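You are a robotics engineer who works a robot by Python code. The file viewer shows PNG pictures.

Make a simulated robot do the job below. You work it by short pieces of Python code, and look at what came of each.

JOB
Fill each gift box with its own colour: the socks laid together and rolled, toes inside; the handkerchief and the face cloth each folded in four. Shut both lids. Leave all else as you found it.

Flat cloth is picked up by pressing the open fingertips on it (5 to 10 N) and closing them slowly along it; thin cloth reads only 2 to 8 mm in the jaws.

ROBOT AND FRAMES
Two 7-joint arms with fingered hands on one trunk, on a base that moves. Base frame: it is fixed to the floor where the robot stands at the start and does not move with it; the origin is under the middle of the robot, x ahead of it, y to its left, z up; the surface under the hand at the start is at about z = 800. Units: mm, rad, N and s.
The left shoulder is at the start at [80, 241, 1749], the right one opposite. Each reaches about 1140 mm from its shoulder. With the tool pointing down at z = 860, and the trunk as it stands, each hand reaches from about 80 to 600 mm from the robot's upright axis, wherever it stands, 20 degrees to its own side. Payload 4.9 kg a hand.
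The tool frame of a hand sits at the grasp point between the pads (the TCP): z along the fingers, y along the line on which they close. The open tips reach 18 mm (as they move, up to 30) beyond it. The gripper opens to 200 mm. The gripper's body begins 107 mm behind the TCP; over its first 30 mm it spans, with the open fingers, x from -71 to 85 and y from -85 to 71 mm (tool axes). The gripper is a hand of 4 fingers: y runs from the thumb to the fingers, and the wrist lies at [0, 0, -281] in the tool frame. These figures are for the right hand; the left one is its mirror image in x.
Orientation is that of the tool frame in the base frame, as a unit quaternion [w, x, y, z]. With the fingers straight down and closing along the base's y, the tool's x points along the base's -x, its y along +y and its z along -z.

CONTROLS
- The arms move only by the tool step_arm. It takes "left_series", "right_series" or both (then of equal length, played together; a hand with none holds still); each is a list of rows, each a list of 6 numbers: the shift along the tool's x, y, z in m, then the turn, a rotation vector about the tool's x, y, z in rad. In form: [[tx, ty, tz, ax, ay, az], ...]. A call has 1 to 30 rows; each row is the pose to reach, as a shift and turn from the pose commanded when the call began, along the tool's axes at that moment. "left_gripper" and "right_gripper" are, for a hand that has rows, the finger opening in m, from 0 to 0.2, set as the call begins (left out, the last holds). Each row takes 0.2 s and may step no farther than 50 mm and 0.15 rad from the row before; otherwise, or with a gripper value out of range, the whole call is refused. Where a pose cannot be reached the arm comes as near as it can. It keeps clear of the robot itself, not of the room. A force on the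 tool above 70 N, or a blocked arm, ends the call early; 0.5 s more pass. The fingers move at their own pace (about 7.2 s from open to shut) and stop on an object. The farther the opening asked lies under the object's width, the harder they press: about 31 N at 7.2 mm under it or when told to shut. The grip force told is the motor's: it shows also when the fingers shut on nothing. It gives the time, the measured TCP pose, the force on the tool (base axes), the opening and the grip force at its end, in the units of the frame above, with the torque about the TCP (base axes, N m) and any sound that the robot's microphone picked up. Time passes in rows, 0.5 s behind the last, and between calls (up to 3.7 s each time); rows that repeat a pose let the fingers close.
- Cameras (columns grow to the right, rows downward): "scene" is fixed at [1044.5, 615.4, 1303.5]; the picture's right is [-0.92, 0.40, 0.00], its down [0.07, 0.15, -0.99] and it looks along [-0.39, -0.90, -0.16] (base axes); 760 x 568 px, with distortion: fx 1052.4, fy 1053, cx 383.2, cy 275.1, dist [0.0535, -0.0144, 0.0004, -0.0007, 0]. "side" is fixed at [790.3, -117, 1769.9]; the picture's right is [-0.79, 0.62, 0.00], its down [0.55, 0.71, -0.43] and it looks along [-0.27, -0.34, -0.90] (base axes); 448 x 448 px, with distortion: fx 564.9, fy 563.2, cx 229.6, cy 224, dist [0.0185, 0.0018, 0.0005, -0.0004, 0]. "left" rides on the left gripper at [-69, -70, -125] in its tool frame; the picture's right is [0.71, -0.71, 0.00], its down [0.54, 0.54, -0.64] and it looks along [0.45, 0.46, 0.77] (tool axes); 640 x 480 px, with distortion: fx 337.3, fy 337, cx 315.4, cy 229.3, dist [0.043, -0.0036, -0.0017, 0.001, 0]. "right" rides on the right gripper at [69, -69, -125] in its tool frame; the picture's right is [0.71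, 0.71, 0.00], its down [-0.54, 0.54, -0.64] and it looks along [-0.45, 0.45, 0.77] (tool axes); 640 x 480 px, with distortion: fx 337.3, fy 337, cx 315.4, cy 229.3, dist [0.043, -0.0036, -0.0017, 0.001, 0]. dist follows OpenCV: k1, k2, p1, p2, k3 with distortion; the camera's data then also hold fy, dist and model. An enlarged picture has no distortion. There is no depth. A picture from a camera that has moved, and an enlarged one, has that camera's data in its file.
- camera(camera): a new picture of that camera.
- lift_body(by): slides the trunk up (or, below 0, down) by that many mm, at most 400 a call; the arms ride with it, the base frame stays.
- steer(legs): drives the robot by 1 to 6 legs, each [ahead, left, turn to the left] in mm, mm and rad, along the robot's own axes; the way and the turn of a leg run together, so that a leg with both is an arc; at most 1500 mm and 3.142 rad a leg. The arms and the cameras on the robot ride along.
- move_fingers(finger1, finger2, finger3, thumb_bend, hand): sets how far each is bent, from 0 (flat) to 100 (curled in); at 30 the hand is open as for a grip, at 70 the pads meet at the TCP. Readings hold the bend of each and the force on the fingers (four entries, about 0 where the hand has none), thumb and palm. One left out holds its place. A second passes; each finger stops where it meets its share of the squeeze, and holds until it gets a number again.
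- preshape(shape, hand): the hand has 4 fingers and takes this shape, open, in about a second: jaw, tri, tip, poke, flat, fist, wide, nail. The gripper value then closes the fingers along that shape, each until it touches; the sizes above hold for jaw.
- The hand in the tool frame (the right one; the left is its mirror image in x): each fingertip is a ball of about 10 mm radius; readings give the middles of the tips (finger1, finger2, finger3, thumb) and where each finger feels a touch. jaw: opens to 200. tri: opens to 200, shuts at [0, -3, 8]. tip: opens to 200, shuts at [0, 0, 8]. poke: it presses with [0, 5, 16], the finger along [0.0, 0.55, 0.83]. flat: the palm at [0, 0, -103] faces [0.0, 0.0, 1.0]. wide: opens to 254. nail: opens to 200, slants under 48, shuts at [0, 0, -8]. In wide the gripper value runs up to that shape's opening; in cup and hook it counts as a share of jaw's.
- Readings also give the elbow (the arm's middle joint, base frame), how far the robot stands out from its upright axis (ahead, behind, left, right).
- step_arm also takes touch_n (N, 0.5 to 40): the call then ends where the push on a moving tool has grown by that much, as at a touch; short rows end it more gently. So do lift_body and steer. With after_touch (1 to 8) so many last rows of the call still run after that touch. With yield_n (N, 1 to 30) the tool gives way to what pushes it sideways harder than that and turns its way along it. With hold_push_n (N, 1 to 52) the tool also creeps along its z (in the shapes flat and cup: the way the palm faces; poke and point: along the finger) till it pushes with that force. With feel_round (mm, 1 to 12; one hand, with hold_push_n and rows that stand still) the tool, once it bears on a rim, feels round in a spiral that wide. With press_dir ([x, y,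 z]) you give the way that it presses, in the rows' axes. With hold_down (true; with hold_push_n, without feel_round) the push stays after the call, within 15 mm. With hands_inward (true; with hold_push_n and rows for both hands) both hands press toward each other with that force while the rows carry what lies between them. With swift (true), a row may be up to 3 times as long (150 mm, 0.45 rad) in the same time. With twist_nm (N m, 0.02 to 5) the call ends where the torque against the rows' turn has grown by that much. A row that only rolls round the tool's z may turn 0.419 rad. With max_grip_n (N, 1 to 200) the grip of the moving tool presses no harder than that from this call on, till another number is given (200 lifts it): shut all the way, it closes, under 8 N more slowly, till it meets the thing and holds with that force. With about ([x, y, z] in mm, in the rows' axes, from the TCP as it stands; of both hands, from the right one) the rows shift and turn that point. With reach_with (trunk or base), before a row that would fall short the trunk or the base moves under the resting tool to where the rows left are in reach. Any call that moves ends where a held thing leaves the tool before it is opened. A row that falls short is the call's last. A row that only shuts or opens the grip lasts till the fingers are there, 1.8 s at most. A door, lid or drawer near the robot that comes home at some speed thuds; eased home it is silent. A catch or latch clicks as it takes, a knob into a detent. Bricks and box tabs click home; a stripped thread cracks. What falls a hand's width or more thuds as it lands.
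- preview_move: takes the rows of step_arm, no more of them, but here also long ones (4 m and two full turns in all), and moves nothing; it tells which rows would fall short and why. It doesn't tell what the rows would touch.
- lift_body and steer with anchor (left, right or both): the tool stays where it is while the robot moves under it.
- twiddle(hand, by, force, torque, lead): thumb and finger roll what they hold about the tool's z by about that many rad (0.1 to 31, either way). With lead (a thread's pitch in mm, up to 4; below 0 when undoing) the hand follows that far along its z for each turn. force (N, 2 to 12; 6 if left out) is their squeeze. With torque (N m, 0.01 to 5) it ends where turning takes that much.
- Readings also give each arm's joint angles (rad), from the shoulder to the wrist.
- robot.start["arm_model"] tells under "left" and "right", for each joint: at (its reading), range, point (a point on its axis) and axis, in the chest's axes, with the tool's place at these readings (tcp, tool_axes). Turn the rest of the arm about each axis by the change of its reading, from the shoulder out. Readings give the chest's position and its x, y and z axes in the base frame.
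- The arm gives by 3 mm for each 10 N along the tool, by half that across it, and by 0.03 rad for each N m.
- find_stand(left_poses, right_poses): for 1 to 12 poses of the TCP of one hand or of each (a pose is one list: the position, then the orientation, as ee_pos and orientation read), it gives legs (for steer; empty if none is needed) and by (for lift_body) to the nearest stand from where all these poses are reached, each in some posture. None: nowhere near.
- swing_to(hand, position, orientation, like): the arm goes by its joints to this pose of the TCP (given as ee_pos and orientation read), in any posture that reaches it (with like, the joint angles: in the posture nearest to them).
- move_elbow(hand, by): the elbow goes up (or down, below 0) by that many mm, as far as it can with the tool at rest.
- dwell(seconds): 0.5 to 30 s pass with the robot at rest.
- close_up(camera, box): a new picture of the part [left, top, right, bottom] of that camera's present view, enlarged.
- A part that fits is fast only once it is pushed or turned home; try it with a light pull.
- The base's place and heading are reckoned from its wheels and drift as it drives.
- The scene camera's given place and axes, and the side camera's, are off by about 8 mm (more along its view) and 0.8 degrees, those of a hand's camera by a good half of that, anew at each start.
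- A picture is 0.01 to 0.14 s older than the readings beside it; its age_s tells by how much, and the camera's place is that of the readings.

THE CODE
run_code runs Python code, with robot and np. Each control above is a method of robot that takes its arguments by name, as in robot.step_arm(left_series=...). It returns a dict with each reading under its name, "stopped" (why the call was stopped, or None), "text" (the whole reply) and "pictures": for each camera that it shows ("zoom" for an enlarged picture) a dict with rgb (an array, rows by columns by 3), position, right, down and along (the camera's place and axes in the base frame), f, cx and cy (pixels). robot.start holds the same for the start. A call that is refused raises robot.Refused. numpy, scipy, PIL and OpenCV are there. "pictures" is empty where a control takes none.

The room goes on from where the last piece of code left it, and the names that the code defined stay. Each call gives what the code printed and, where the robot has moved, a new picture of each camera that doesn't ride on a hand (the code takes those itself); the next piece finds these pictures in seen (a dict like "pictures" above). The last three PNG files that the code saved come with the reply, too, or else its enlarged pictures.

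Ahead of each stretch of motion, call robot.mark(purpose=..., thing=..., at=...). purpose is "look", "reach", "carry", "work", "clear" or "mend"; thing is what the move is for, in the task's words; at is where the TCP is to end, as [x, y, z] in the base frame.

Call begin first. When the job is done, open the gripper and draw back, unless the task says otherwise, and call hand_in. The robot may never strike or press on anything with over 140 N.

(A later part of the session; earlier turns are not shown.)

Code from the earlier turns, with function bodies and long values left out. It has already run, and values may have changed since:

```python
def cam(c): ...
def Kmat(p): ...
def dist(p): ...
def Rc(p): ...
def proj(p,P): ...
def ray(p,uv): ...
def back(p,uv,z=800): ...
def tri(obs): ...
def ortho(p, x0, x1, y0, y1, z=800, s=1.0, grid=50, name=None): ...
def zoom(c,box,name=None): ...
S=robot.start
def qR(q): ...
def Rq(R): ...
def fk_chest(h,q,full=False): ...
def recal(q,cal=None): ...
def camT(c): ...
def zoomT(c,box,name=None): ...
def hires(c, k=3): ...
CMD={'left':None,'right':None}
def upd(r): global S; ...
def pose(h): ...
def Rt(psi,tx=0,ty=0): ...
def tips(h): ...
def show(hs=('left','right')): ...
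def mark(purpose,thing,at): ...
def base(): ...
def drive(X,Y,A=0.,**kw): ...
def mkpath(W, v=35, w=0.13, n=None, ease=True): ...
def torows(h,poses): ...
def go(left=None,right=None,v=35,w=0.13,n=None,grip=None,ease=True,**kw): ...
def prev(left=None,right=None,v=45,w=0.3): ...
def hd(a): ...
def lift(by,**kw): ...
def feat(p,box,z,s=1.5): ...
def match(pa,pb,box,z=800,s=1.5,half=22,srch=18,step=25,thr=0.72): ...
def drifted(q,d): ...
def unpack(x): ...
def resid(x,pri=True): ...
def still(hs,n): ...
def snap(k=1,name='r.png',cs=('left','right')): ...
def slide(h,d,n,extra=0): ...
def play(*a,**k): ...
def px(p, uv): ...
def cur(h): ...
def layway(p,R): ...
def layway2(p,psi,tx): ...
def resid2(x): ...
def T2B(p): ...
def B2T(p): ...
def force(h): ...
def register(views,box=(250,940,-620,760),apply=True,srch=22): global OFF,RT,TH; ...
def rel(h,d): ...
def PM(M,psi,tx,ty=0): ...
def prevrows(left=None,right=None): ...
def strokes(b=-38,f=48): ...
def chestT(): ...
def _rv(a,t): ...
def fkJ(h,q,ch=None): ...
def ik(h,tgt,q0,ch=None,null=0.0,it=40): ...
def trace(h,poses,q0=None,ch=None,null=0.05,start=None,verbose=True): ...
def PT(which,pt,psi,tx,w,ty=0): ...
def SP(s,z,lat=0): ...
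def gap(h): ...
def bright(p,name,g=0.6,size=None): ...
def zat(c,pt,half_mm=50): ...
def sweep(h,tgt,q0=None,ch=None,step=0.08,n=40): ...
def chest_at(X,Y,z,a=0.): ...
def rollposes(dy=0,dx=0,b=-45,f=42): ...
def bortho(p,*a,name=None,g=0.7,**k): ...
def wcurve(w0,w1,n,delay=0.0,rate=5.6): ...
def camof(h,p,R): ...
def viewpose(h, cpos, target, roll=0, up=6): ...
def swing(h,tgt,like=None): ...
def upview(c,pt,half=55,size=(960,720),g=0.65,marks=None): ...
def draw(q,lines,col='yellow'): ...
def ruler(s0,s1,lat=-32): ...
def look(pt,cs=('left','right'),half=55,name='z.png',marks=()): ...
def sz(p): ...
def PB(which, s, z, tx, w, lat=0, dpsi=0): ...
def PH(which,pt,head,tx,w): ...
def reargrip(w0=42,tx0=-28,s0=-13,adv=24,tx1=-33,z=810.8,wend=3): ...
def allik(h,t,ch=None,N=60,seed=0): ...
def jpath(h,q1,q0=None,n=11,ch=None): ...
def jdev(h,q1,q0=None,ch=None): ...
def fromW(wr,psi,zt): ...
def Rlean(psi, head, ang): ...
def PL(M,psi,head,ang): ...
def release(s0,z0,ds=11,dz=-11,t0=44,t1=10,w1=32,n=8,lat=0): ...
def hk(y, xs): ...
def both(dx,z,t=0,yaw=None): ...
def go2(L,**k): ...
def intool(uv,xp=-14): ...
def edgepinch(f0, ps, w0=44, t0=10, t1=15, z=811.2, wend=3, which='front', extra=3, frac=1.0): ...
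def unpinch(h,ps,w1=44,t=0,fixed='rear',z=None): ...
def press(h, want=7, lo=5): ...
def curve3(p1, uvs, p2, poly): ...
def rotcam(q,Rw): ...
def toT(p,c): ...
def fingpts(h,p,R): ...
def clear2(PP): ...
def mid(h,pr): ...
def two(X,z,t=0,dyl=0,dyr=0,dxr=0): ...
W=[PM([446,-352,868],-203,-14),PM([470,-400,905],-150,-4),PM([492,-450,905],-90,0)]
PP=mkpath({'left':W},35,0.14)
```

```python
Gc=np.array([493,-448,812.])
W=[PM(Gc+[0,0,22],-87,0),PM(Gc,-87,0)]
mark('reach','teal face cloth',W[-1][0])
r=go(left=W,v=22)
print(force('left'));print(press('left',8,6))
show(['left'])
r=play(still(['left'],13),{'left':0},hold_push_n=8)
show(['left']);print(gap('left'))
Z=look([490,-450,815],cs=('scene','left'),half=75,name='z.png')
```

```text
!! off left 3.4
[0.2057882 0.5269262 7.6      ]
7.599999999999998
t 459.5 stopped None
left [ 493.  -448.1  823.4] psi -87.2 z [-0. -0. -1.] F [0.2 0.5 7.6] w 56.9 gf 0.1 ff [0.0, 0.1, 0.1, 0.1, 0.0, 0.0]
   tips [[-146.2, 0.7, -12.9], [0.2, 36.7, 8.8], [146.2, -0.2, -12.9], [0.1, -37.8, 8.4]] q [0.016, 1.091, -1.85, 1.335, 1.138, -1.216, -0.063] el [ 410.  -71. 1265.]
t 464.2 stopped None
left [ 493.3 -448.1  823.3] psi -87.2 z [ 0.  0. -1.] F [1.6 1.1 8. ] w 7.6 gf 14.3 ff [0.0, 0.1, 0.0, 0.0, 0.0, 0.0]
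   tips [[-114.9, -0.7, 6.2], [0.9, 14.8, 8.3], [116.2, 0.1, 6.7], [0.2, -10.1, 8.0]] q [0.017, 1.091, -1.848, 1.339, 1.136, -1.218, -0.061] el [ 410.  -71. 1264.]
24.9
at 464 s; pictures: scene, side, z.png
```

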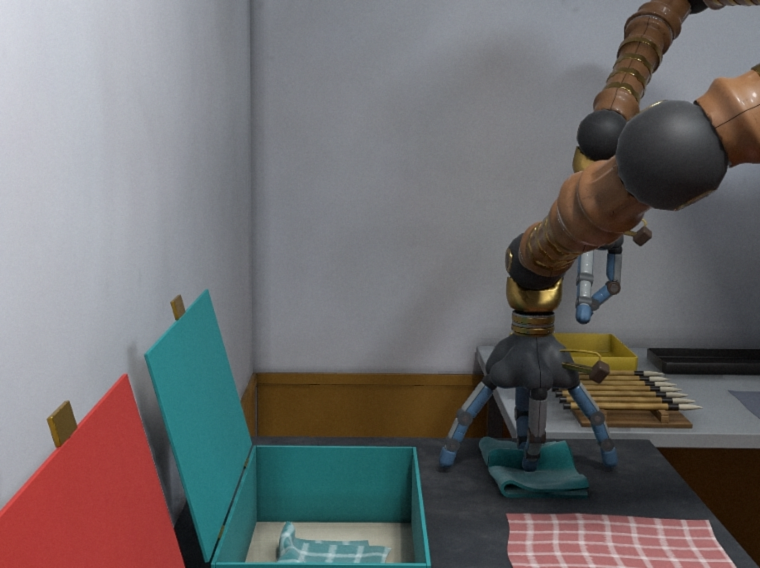

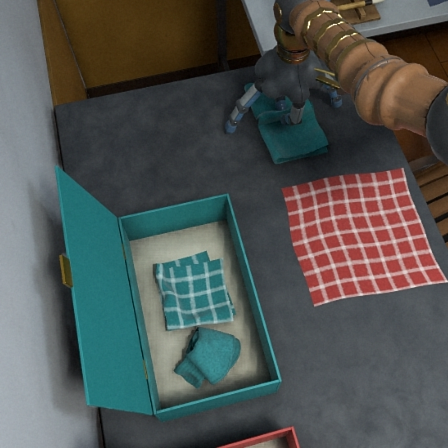

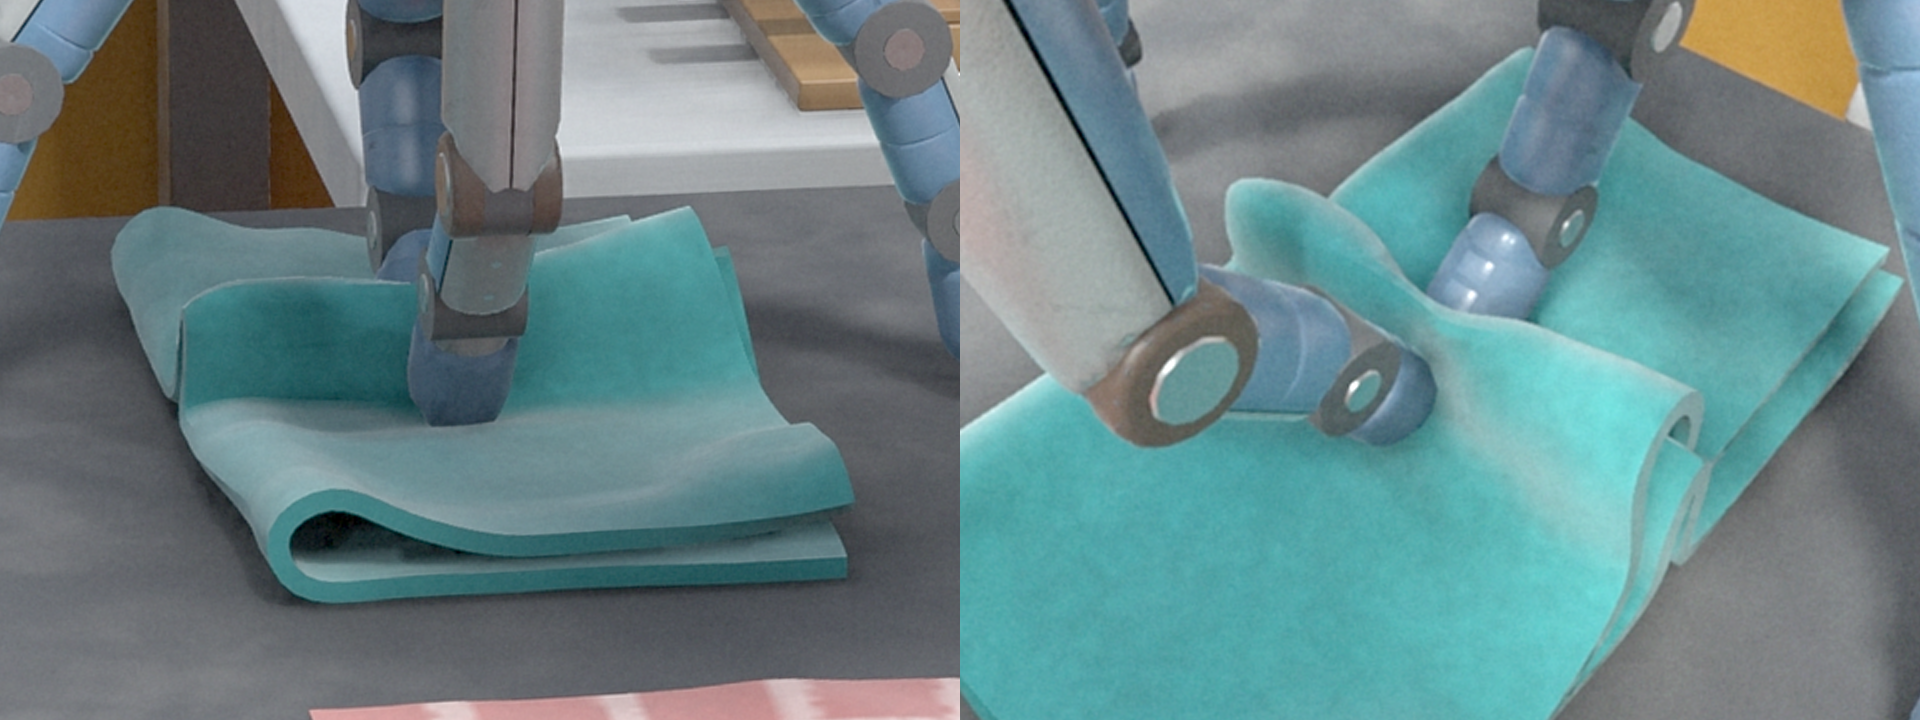

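```python
W=[PM([494,-448,850],-87,0),PM([505,-440,935],-87,0),PM([560,-385,1010],-87,0)]
mark('carry','teal face cloth',W[-1][0])
r=go(left=W,v=25)
show(['left']);print(gap('left'))
P=snap(1)
Z=look([560,-385,950],cs=('scene','side'),half=110,name='z.png')
```

```text
t 466.8 stopped None
left [ 560.  -384.5 1018. ] psi -86.7 z [-0. -0. -1.] F [ 0.8  1.2 -1.4] w 7.2 gf 13.9 ff [0.0, 0.0, 0.0, 0.1, 0.1, 0.0]
   tips [[-114.9, -0.7, 6.2], [-0.1, 13.7, 8.7], [116.2, 0.1, 6.7], [0.2, -10.1, 8.0]] q [0.211, 1.326, -1.716, 1.59, 1.319, -1.433, -0.106] el [ 448.   14. 1367.]
23.8
at 468 s; pictures: scene, side, r.png, z.png
```

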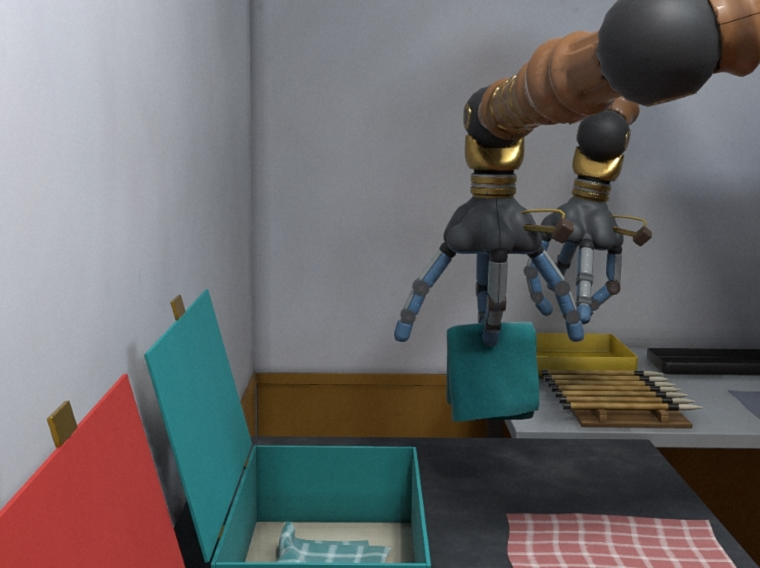

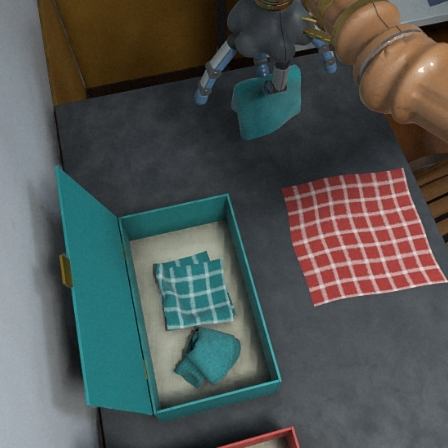

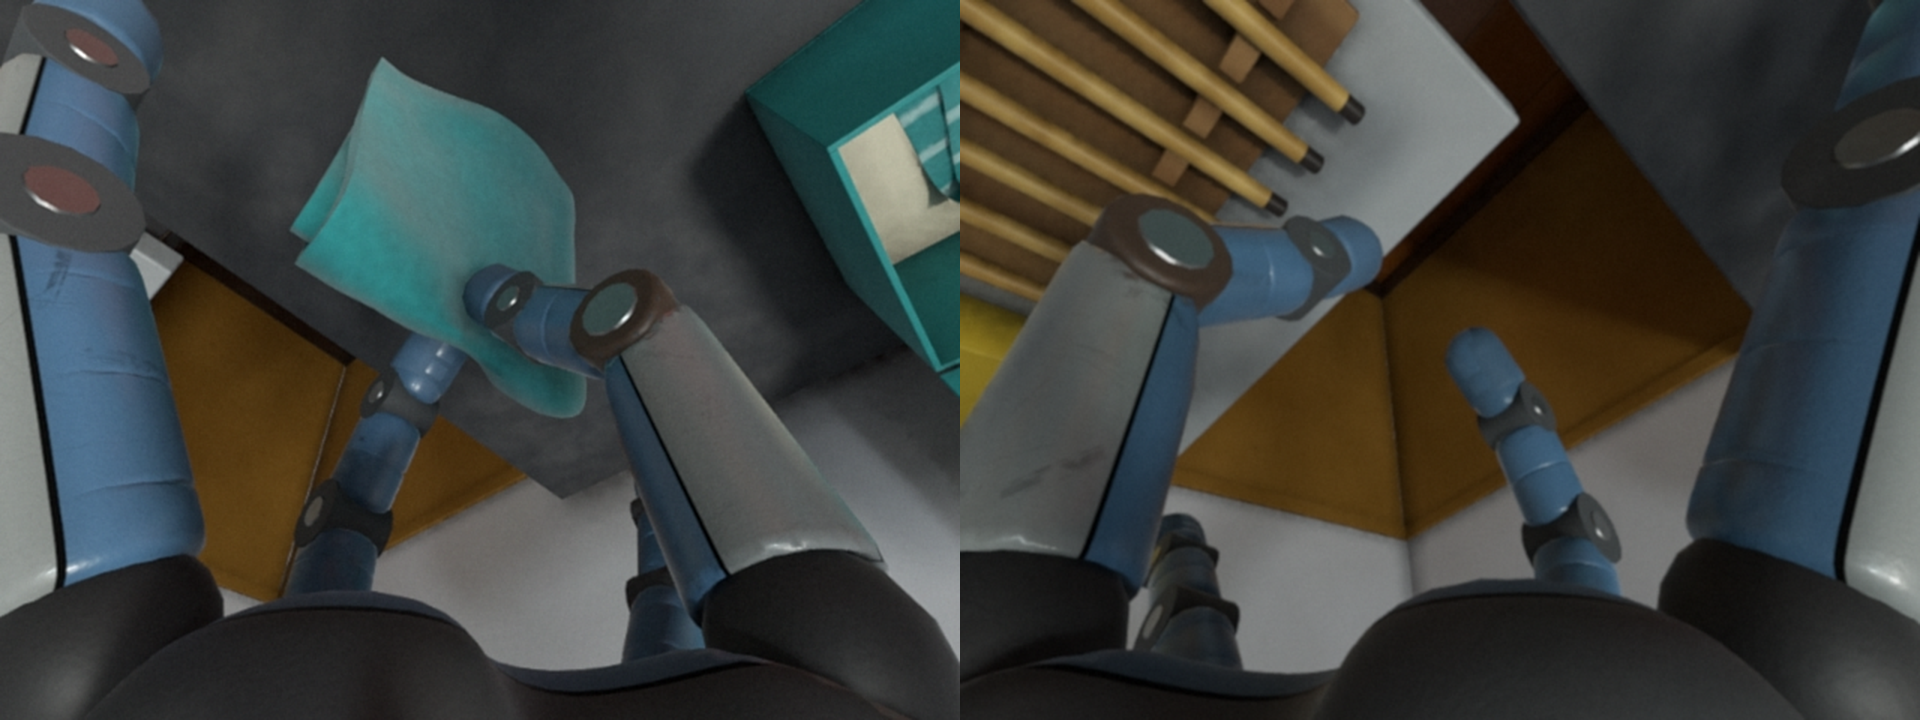

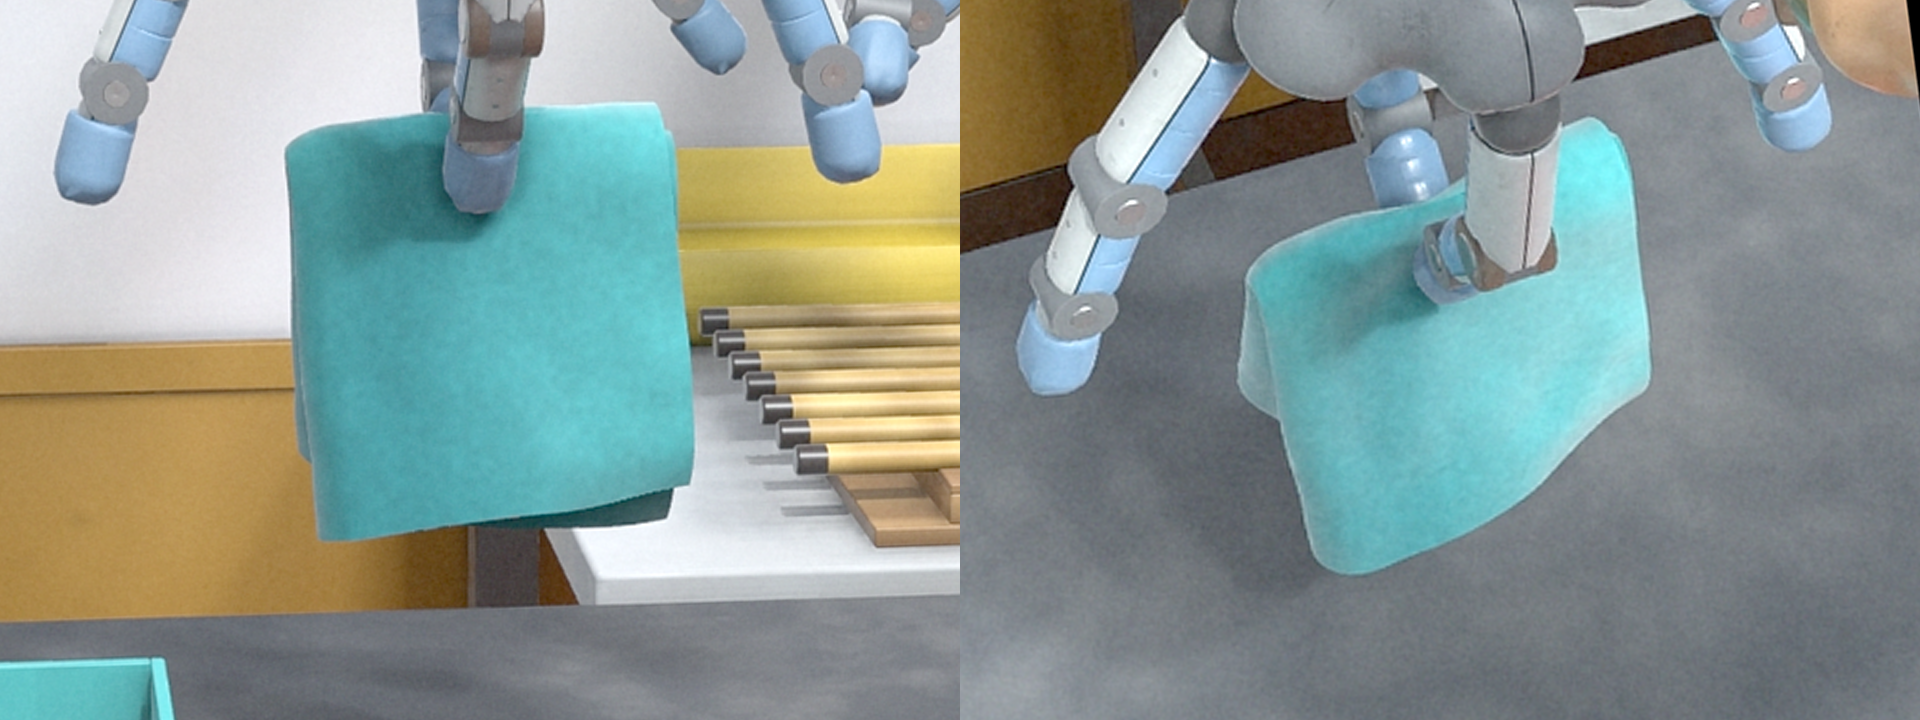

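```python
print('lead open corner',tri([(Z['scene'],(690,487)),(P['left'],(383/1.5,58/1.5)),(Z['side'],(688,388))]))
print('trail open corner',tri([(Z['scene'],(672,517)),(P['left'],(291/1.5,230/1.5))]))
print('lead fold corner',tri([(Z['scene'],(322,540)),(Z['side'],(1325-960,565))]))
print('trail fold corner',tri([(Z['scene'],(300,460)),(Z['side'],(1240-960,392))]))
ps=hires('side',3)
a=bortho(ps,630,880,-280,120,z=810,s=2.4,grid=25,name='o1.png')
a=bortho(ps,630,880,-280,120,z=896,s=2.4,grid=25,name='o2.png')
```

```text
lead open corner (array([ 493.7, -375.9,  912. ]), array([3. , 3.2, 4.1]))
trail open corner (array([ 501.3, -484. ,  874.3]), array([16.8, 16.8]))
lead fold corner (array([ 609.5, -355.1,  903.5]), array([1.6, 1.6]))
trail fold corner (array([ 613.3, -424.2,  908.9]), array([0.6, 0.6]))
at 469 s; pictures: o1.png, o2.png
```

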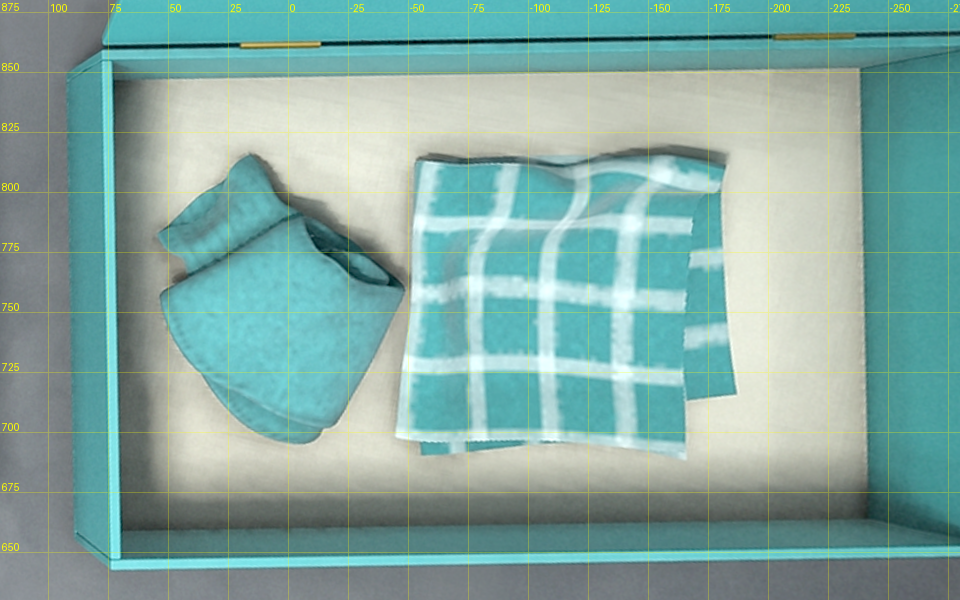

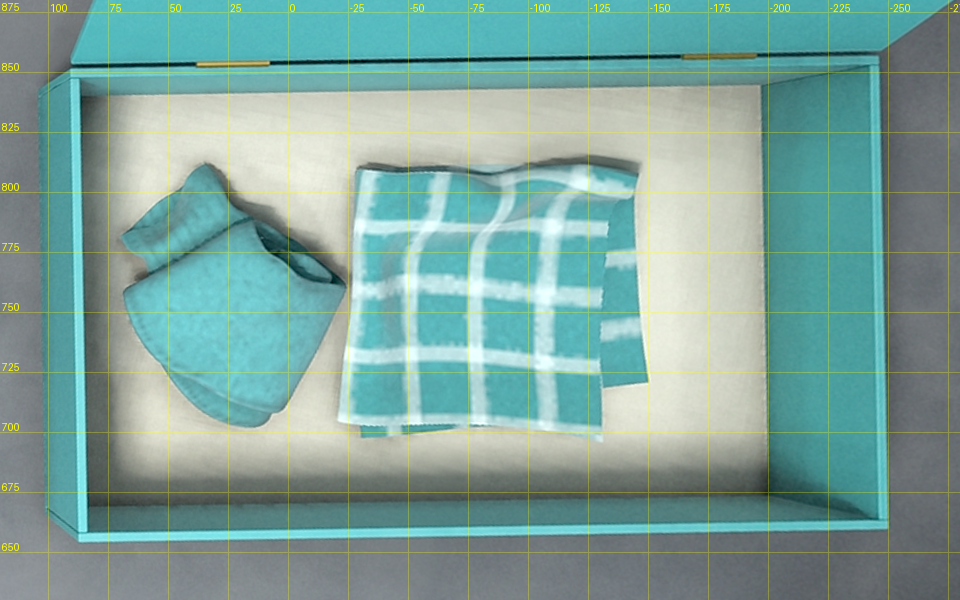

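```python
W=[PM([630,-300,1028],-88,0),PM([695,-225,1030],-89,0)]
mark('carry','teal face cloth',[756,-110,874])
r=upd(robot.move_fingers(finger1=47,finger3=47,hand='left'));print(S['left_fingertips'])
r=go(left=W,v=22)
show(['left']);print(gap('left'))
print([k for k in S if 'bend' in k],S.get('left_finger bends'))
```

```text
[[-95.1, -0.1, 12.8], [-0.1, 13.7, 8.7], [97.4, 0.3, 12.6], [0.2, -10.1, 8.0]]
t 473.0 stopped None
left [ 693.8 -223.2 1037.2] psi -88.9 z [ 0. -0. -1.] F [-1.1  0.5 -0.4] w 63.0 gf 0.1 ff [0.0, 0.0, 0.0, 0.0, 0.1, 0.0]
   tips [[-76.9, -0.2, 11.3], [-0.1, 13.7, 8.7], [70.2, 0.1, 9.1], [0.2, -10.1, 8.0]] q [0.414, 1.372, -1.684, 1.4, 1.388, -1.419, -0.548] el [ 433.  100. 1388.]
23.8
['left_bend', 'right_bend'] None
at 473 s; pictures: scene, side
```

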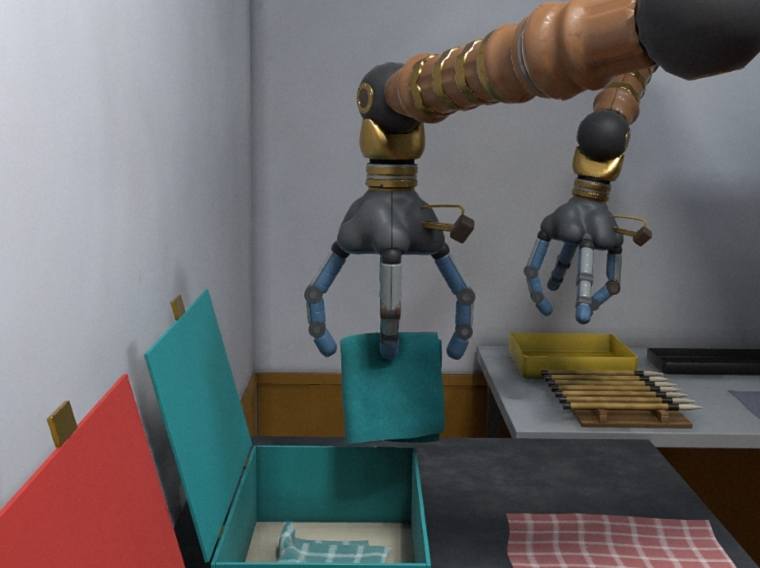

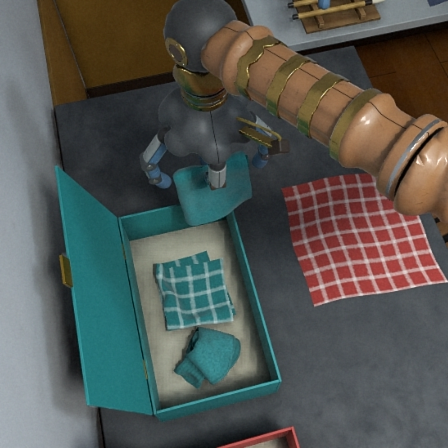

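```python
print(S['left_bend'])
W=[PM([745,-198,1022],-89,0),PM([757,-196,985],-89,-3),PM([757,-202,950],-89,-10),PM([757,-205,918],-89,-15)]
r=prev(W)
if 'every row' in r['text']:
    r=go(left=W,v=20)
    show(['left']);print(gap('left'),S['left_bend'])
    Z=look([757,-200,860],cs=('left','side'),half=95,name='z.png')
```

```text
[43.0, 69.0, 46.0, 69.0]
every row is in reach
left fingertips at the last pose, as now bent (base frame): [[550.0, -462.0, 918.0], [608.0, -501.0, 922.0], [676.0, -515.0, 918.0], [617.0, -479.0, 915.0]]
t 476.5 stopped None
left [ 756.8 -203.4  926. ] psi -88.9 z [-0.   -0.25 -0.97] F [ 1.1 -1.3  1. ] w 53.3 gf 0.1 ff [0.0, 0.0, 0.0, 0.1, 0.1, 0.0]
   tips [[-68.8, 0.7, 8.7], [0.5, 15.4, 7.4], [68.3, 0.3, 7.6], [-0.2, -9.8, 8.0]] q [0.396, 1.178, -1.604, 1.021, 1.463, -1.189, -0.956] el [ 413.   84. 1308.]
25.2 [47.0, 68.0, 47.0, 71.0]
at 477 s; pictures: scene, side, z.png
```

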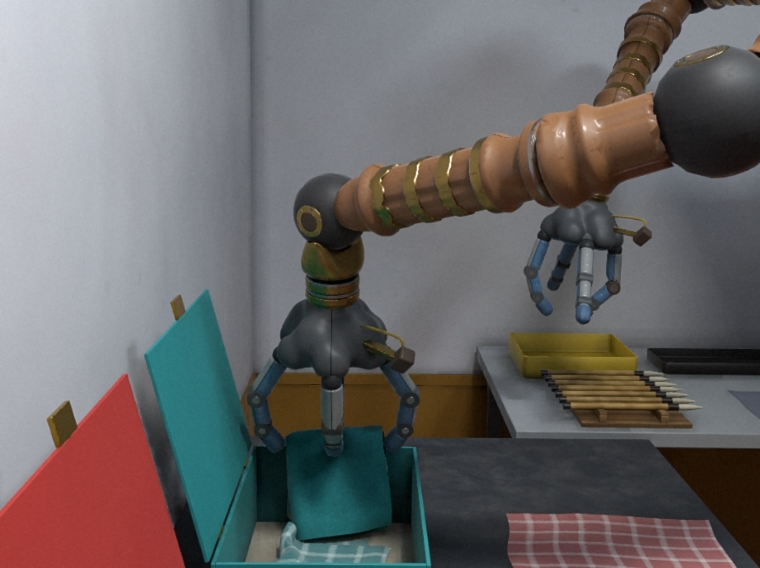

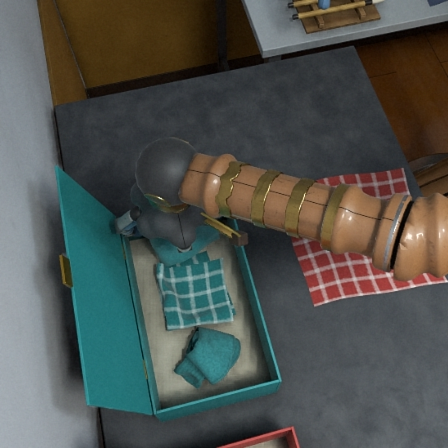

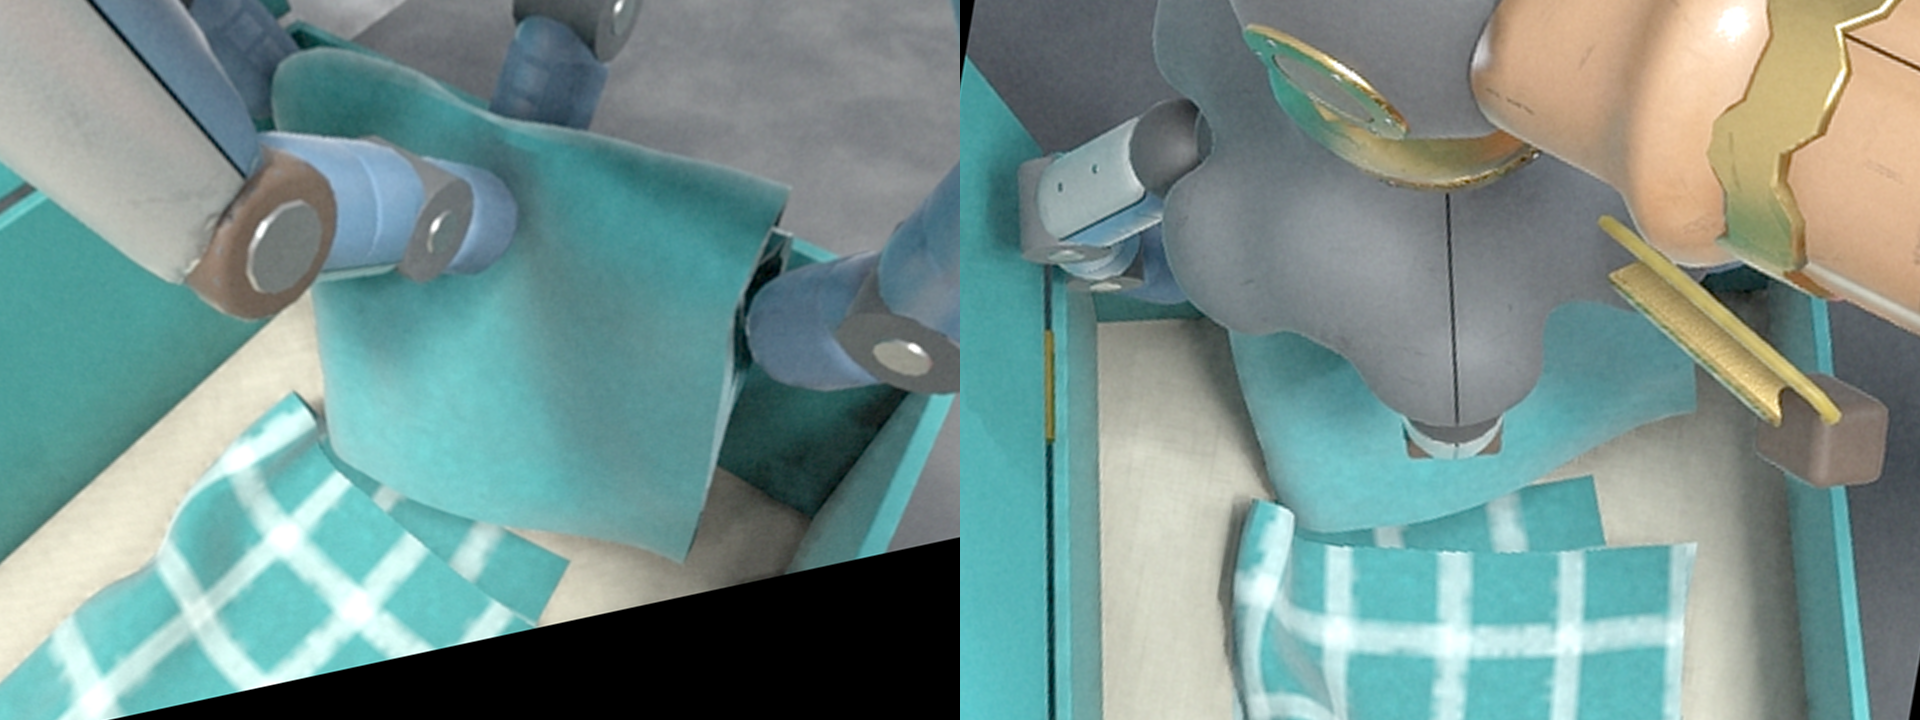

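```python
W=[PM([757,-220,918],-89,-19),PM([757,-218,908],-89,-21),PM([757,-193,903],-89,-23),PM([757,-165,893],-89,-24),PM([757,-140,880],-89,-24),PM([757,-121,868],-89,-24)]
r=prev(W)
if 'every row' in r['text']:
    mark('work','teal face cloth',W[-1][0])
    r=go(left=W,v=14)
    show(['left']);print(gap('left'),S['left_bend'])
    Z=look([757,-150,840],cs=('left','scene'),half=95,name='z.png')
```

```text
every row is in reach
left fingertips at the last pose, as now bent (base frame): [[583.0, -385.0, 868.0], [641.0, -424.0, 874.0], [709.0, -437.0, 868.0], [650.0, -403.0, 864.0]]
t 479.4 stopped None
left [ 756.3 -118.2  875.9] psi -89.0 z [ 0.   -0.4  -0.91] F [-1.1 -0.8  1.8] w 52.9 gf 1.3 ff [0.7, 0.0, 2.4, 0.0, 0.0, 0.1]
   tips [[-67.1, -0.2, 7.9], [0.5, 15.4, 7.4], [66.4, 0.6, 7.7], [-0.4, -10.5, 6.9]] q [0.518, 1.07, -1.536, 0.894, 1.566, -1.141, -1.281] el [ 378.  121. 1267.]
25.9 [47.0, 68.0, 48.0, 72.0]
at 479 s; pictures: scene, side, z.png
```

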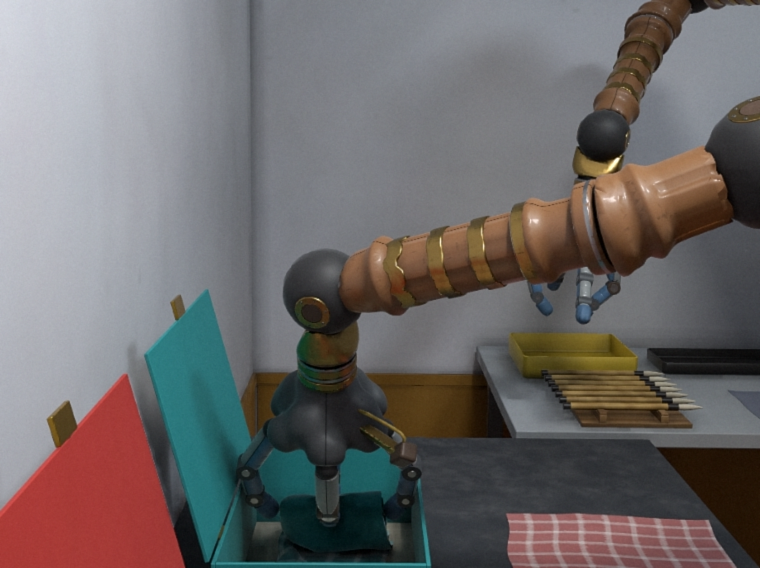

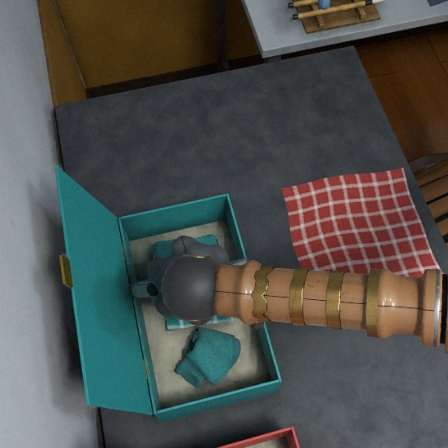

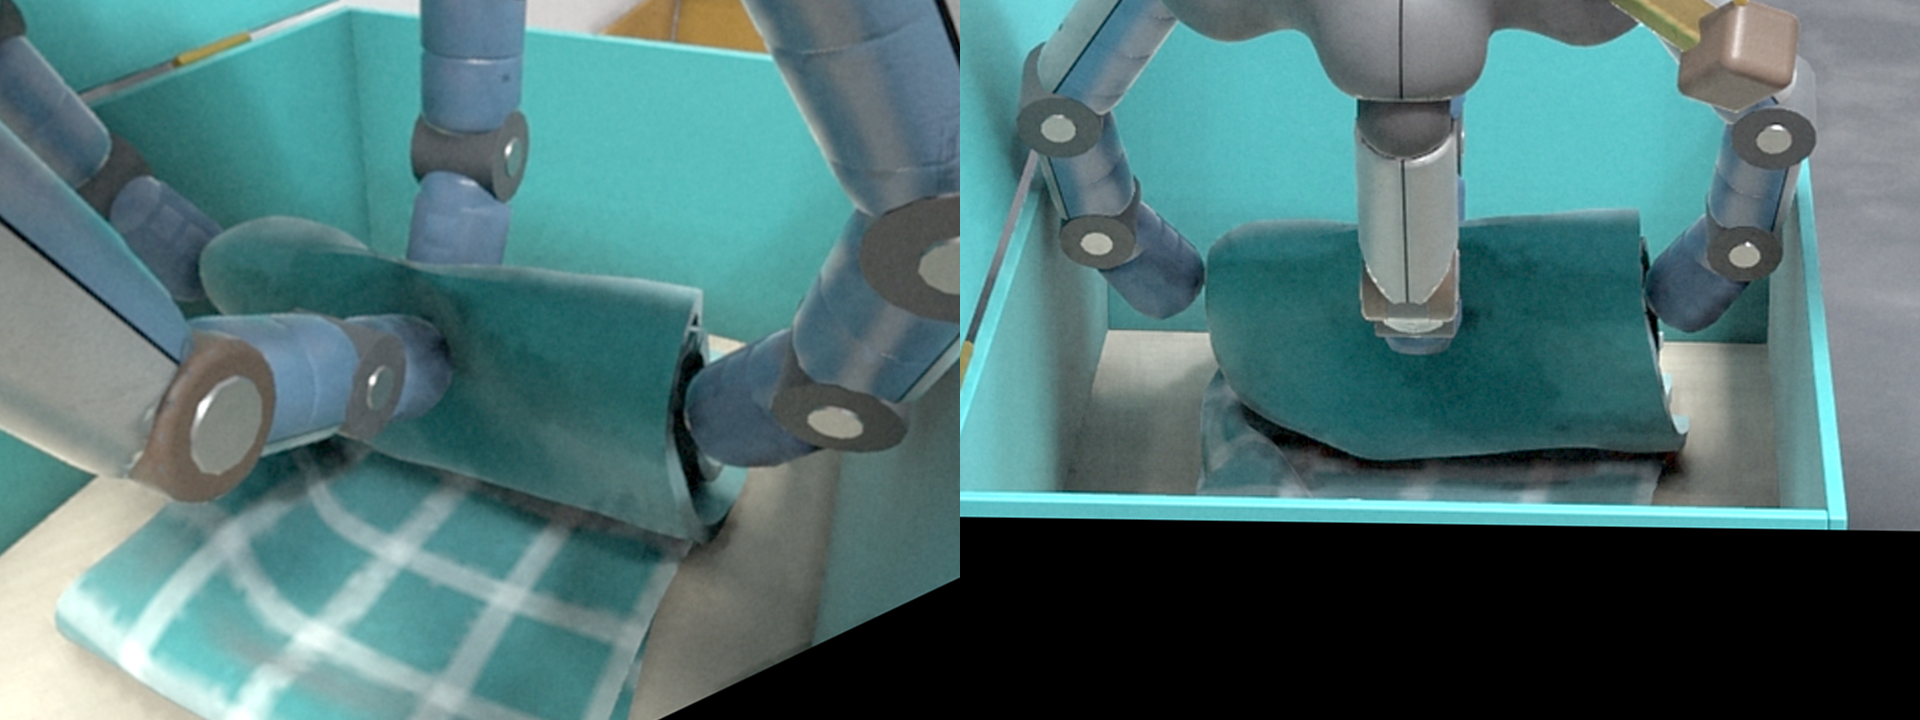

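```python
ps=hires('side',3)
a=bortho(ps,630,880,-280,120,z=815,s=2.4,grid=25,name='o1.png')
Z=look([700,-150,830],cs=('left','scene'),half=45,name='z.png')
print(S['left_finger forces'],[k for k in S if 'touch' in k],S.get('left_touch'))
```

```text
[0.7, 0.0, 2.4, 0.0, 0.0, 0.1] ['left_touch'] [[-95.2, -1.0, -25.5], None, [94.9, 0.1, -27.2], None]
at 479 s; pictures: o1.png, z.png
```

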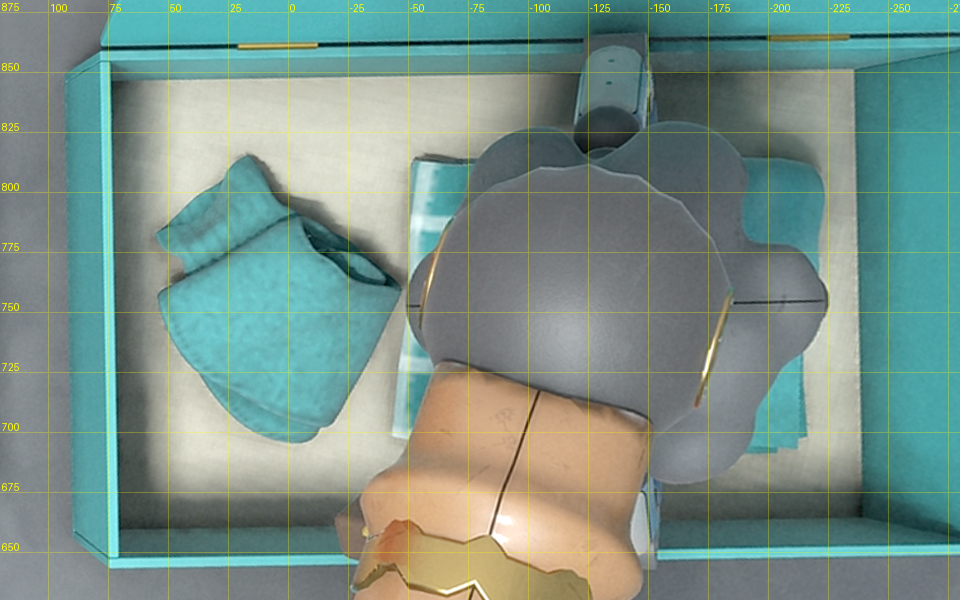

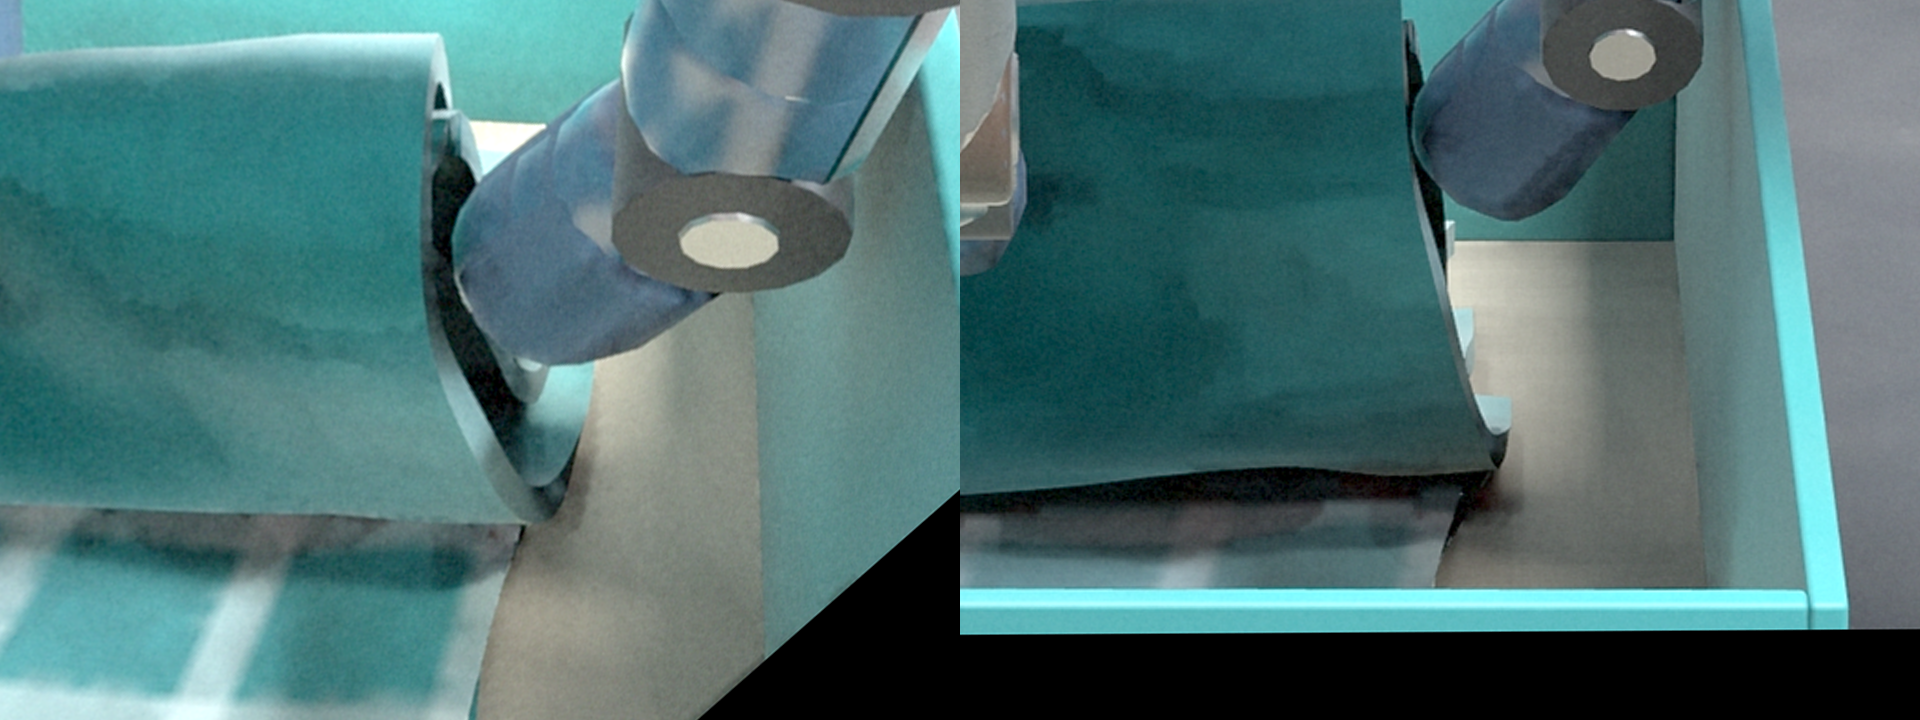

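```python
mark('clear','teal face cloth',[720,-50,1020])
r=upd(robot.move_fingers(finger2=63,thumb_bend=56,hand='left'));print(S['left_fingertips'],S['left_bend'])
CMD['left']=None
W=[PM([757,-116,876],-89,-24),PM([757,-96,882],-89,-24),PM([757,-72,896],-89,-22)]
r=go(left=W,v=9,max_grip_n=30)
show(['left']);print(gap('left'),S['left_bend'])
Z=look([757,-140,840],cs=('left','scene'),half=95,name='z.png')
```

```text
[[-68.7, -0.1, 9.3], [-0.2, 23.7, 8.1], [65.5, 2.9, 8.2], [0.5, -25.9, 9.1]] [46.0, 64.0, 48.0, 64.0]
stopped in row 3 (left hand): the held thing left the tool; the commanded pose is now the measured one
t 481.3 stopped stopped in row 3 (left hand): the held thing left the tool; the commanded pose is now the measured one
left [ 757.5 -101.9  885.9] psi -89.1 z [ 0.01 -0.41 -0.91] F [ 0.2 -0.1  2.3] w 64.8 gf 0.1 ff [0.1, 0.0, 0.0, 0.1, 0.0, 0.0]
   tips [[-65.7, -0.4, 8.2], [-0.3, 26.9, 8.6], [70.9, 0.5, 8.6], [-0.8, -44.2, 7.9]] q [0.555, 1.073, -1.527, 0.92, 1.562, -1.155, -1.292] el [ 372.  135. 1269.]
71.1 [47.0, 63.0, 46.0, 56.0]
at 481 s; pictures: scene, side, z.png
```

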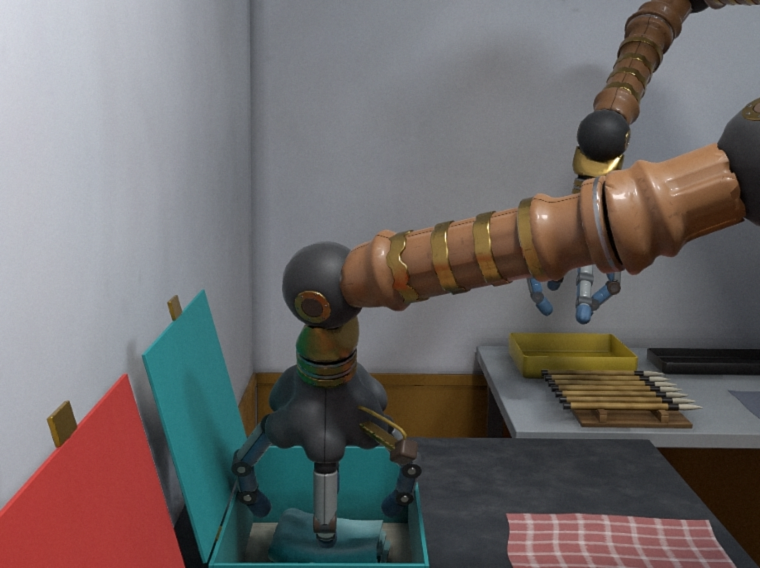

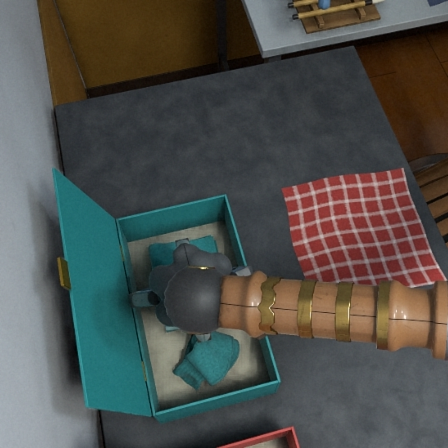

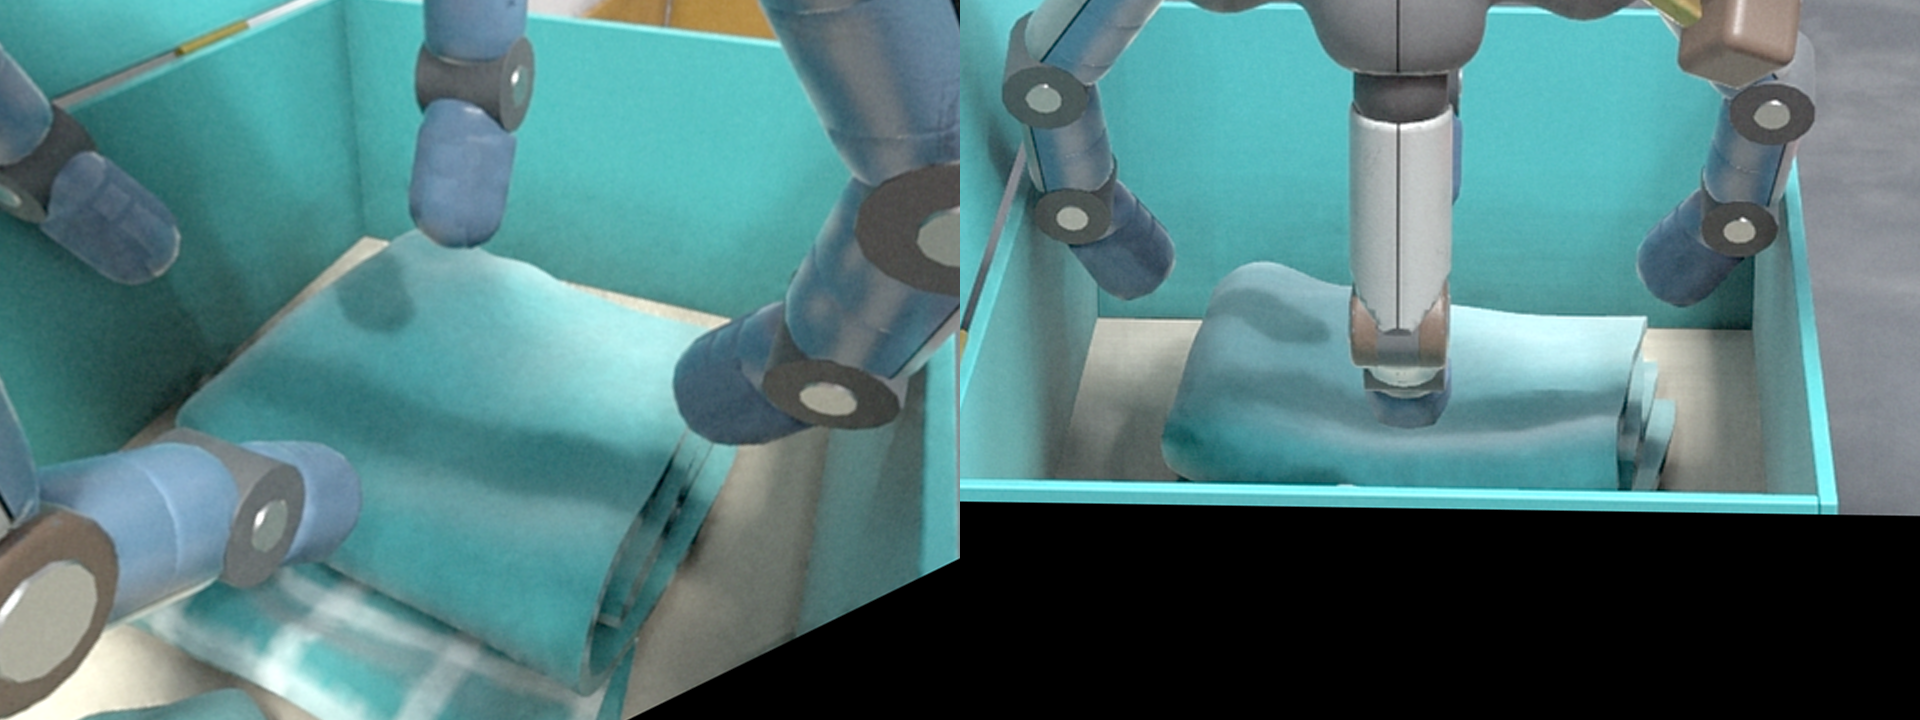

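```python
a=bortho(ps,260,590,-330,10,z=801,s=3,grid=25,name='o1.png')
W=[PM([755,-92,915],-89,-20),PM([735,-80,965],-85,-10),PM([680,-70,985],-70,0)]
r=go(left=W,v=35)
show(['left'])
ps=hires('side',3)
a=bortho(ps,630,880,-280,120,z=815,s=2.4,grid=25,name='o2.png')
```

```text
t 483.2 stopped None
left [679.9 -69.6 993.8] psi -69.9 z [ 0.  0. -1.] F [ 0.4  0.8 -1.5] w 65.5 gf 0.1 ff [0.0, 0.0, 0.1, 0.1, 0.1, 0.0]
   tips [[-66.9, -0.4, 7.3], [-0.3, 26.9, 8.6], [67.3, 0.1, 7.9], [-0.8, -44.2, 7.9]] q [0.693, 1.295, -1.712, 1.494, 1.297, -1.41, -0.382] el [ 371.  204. 1353.]
at 483 s; pictures: scene, side, o1.png, o2.png
```

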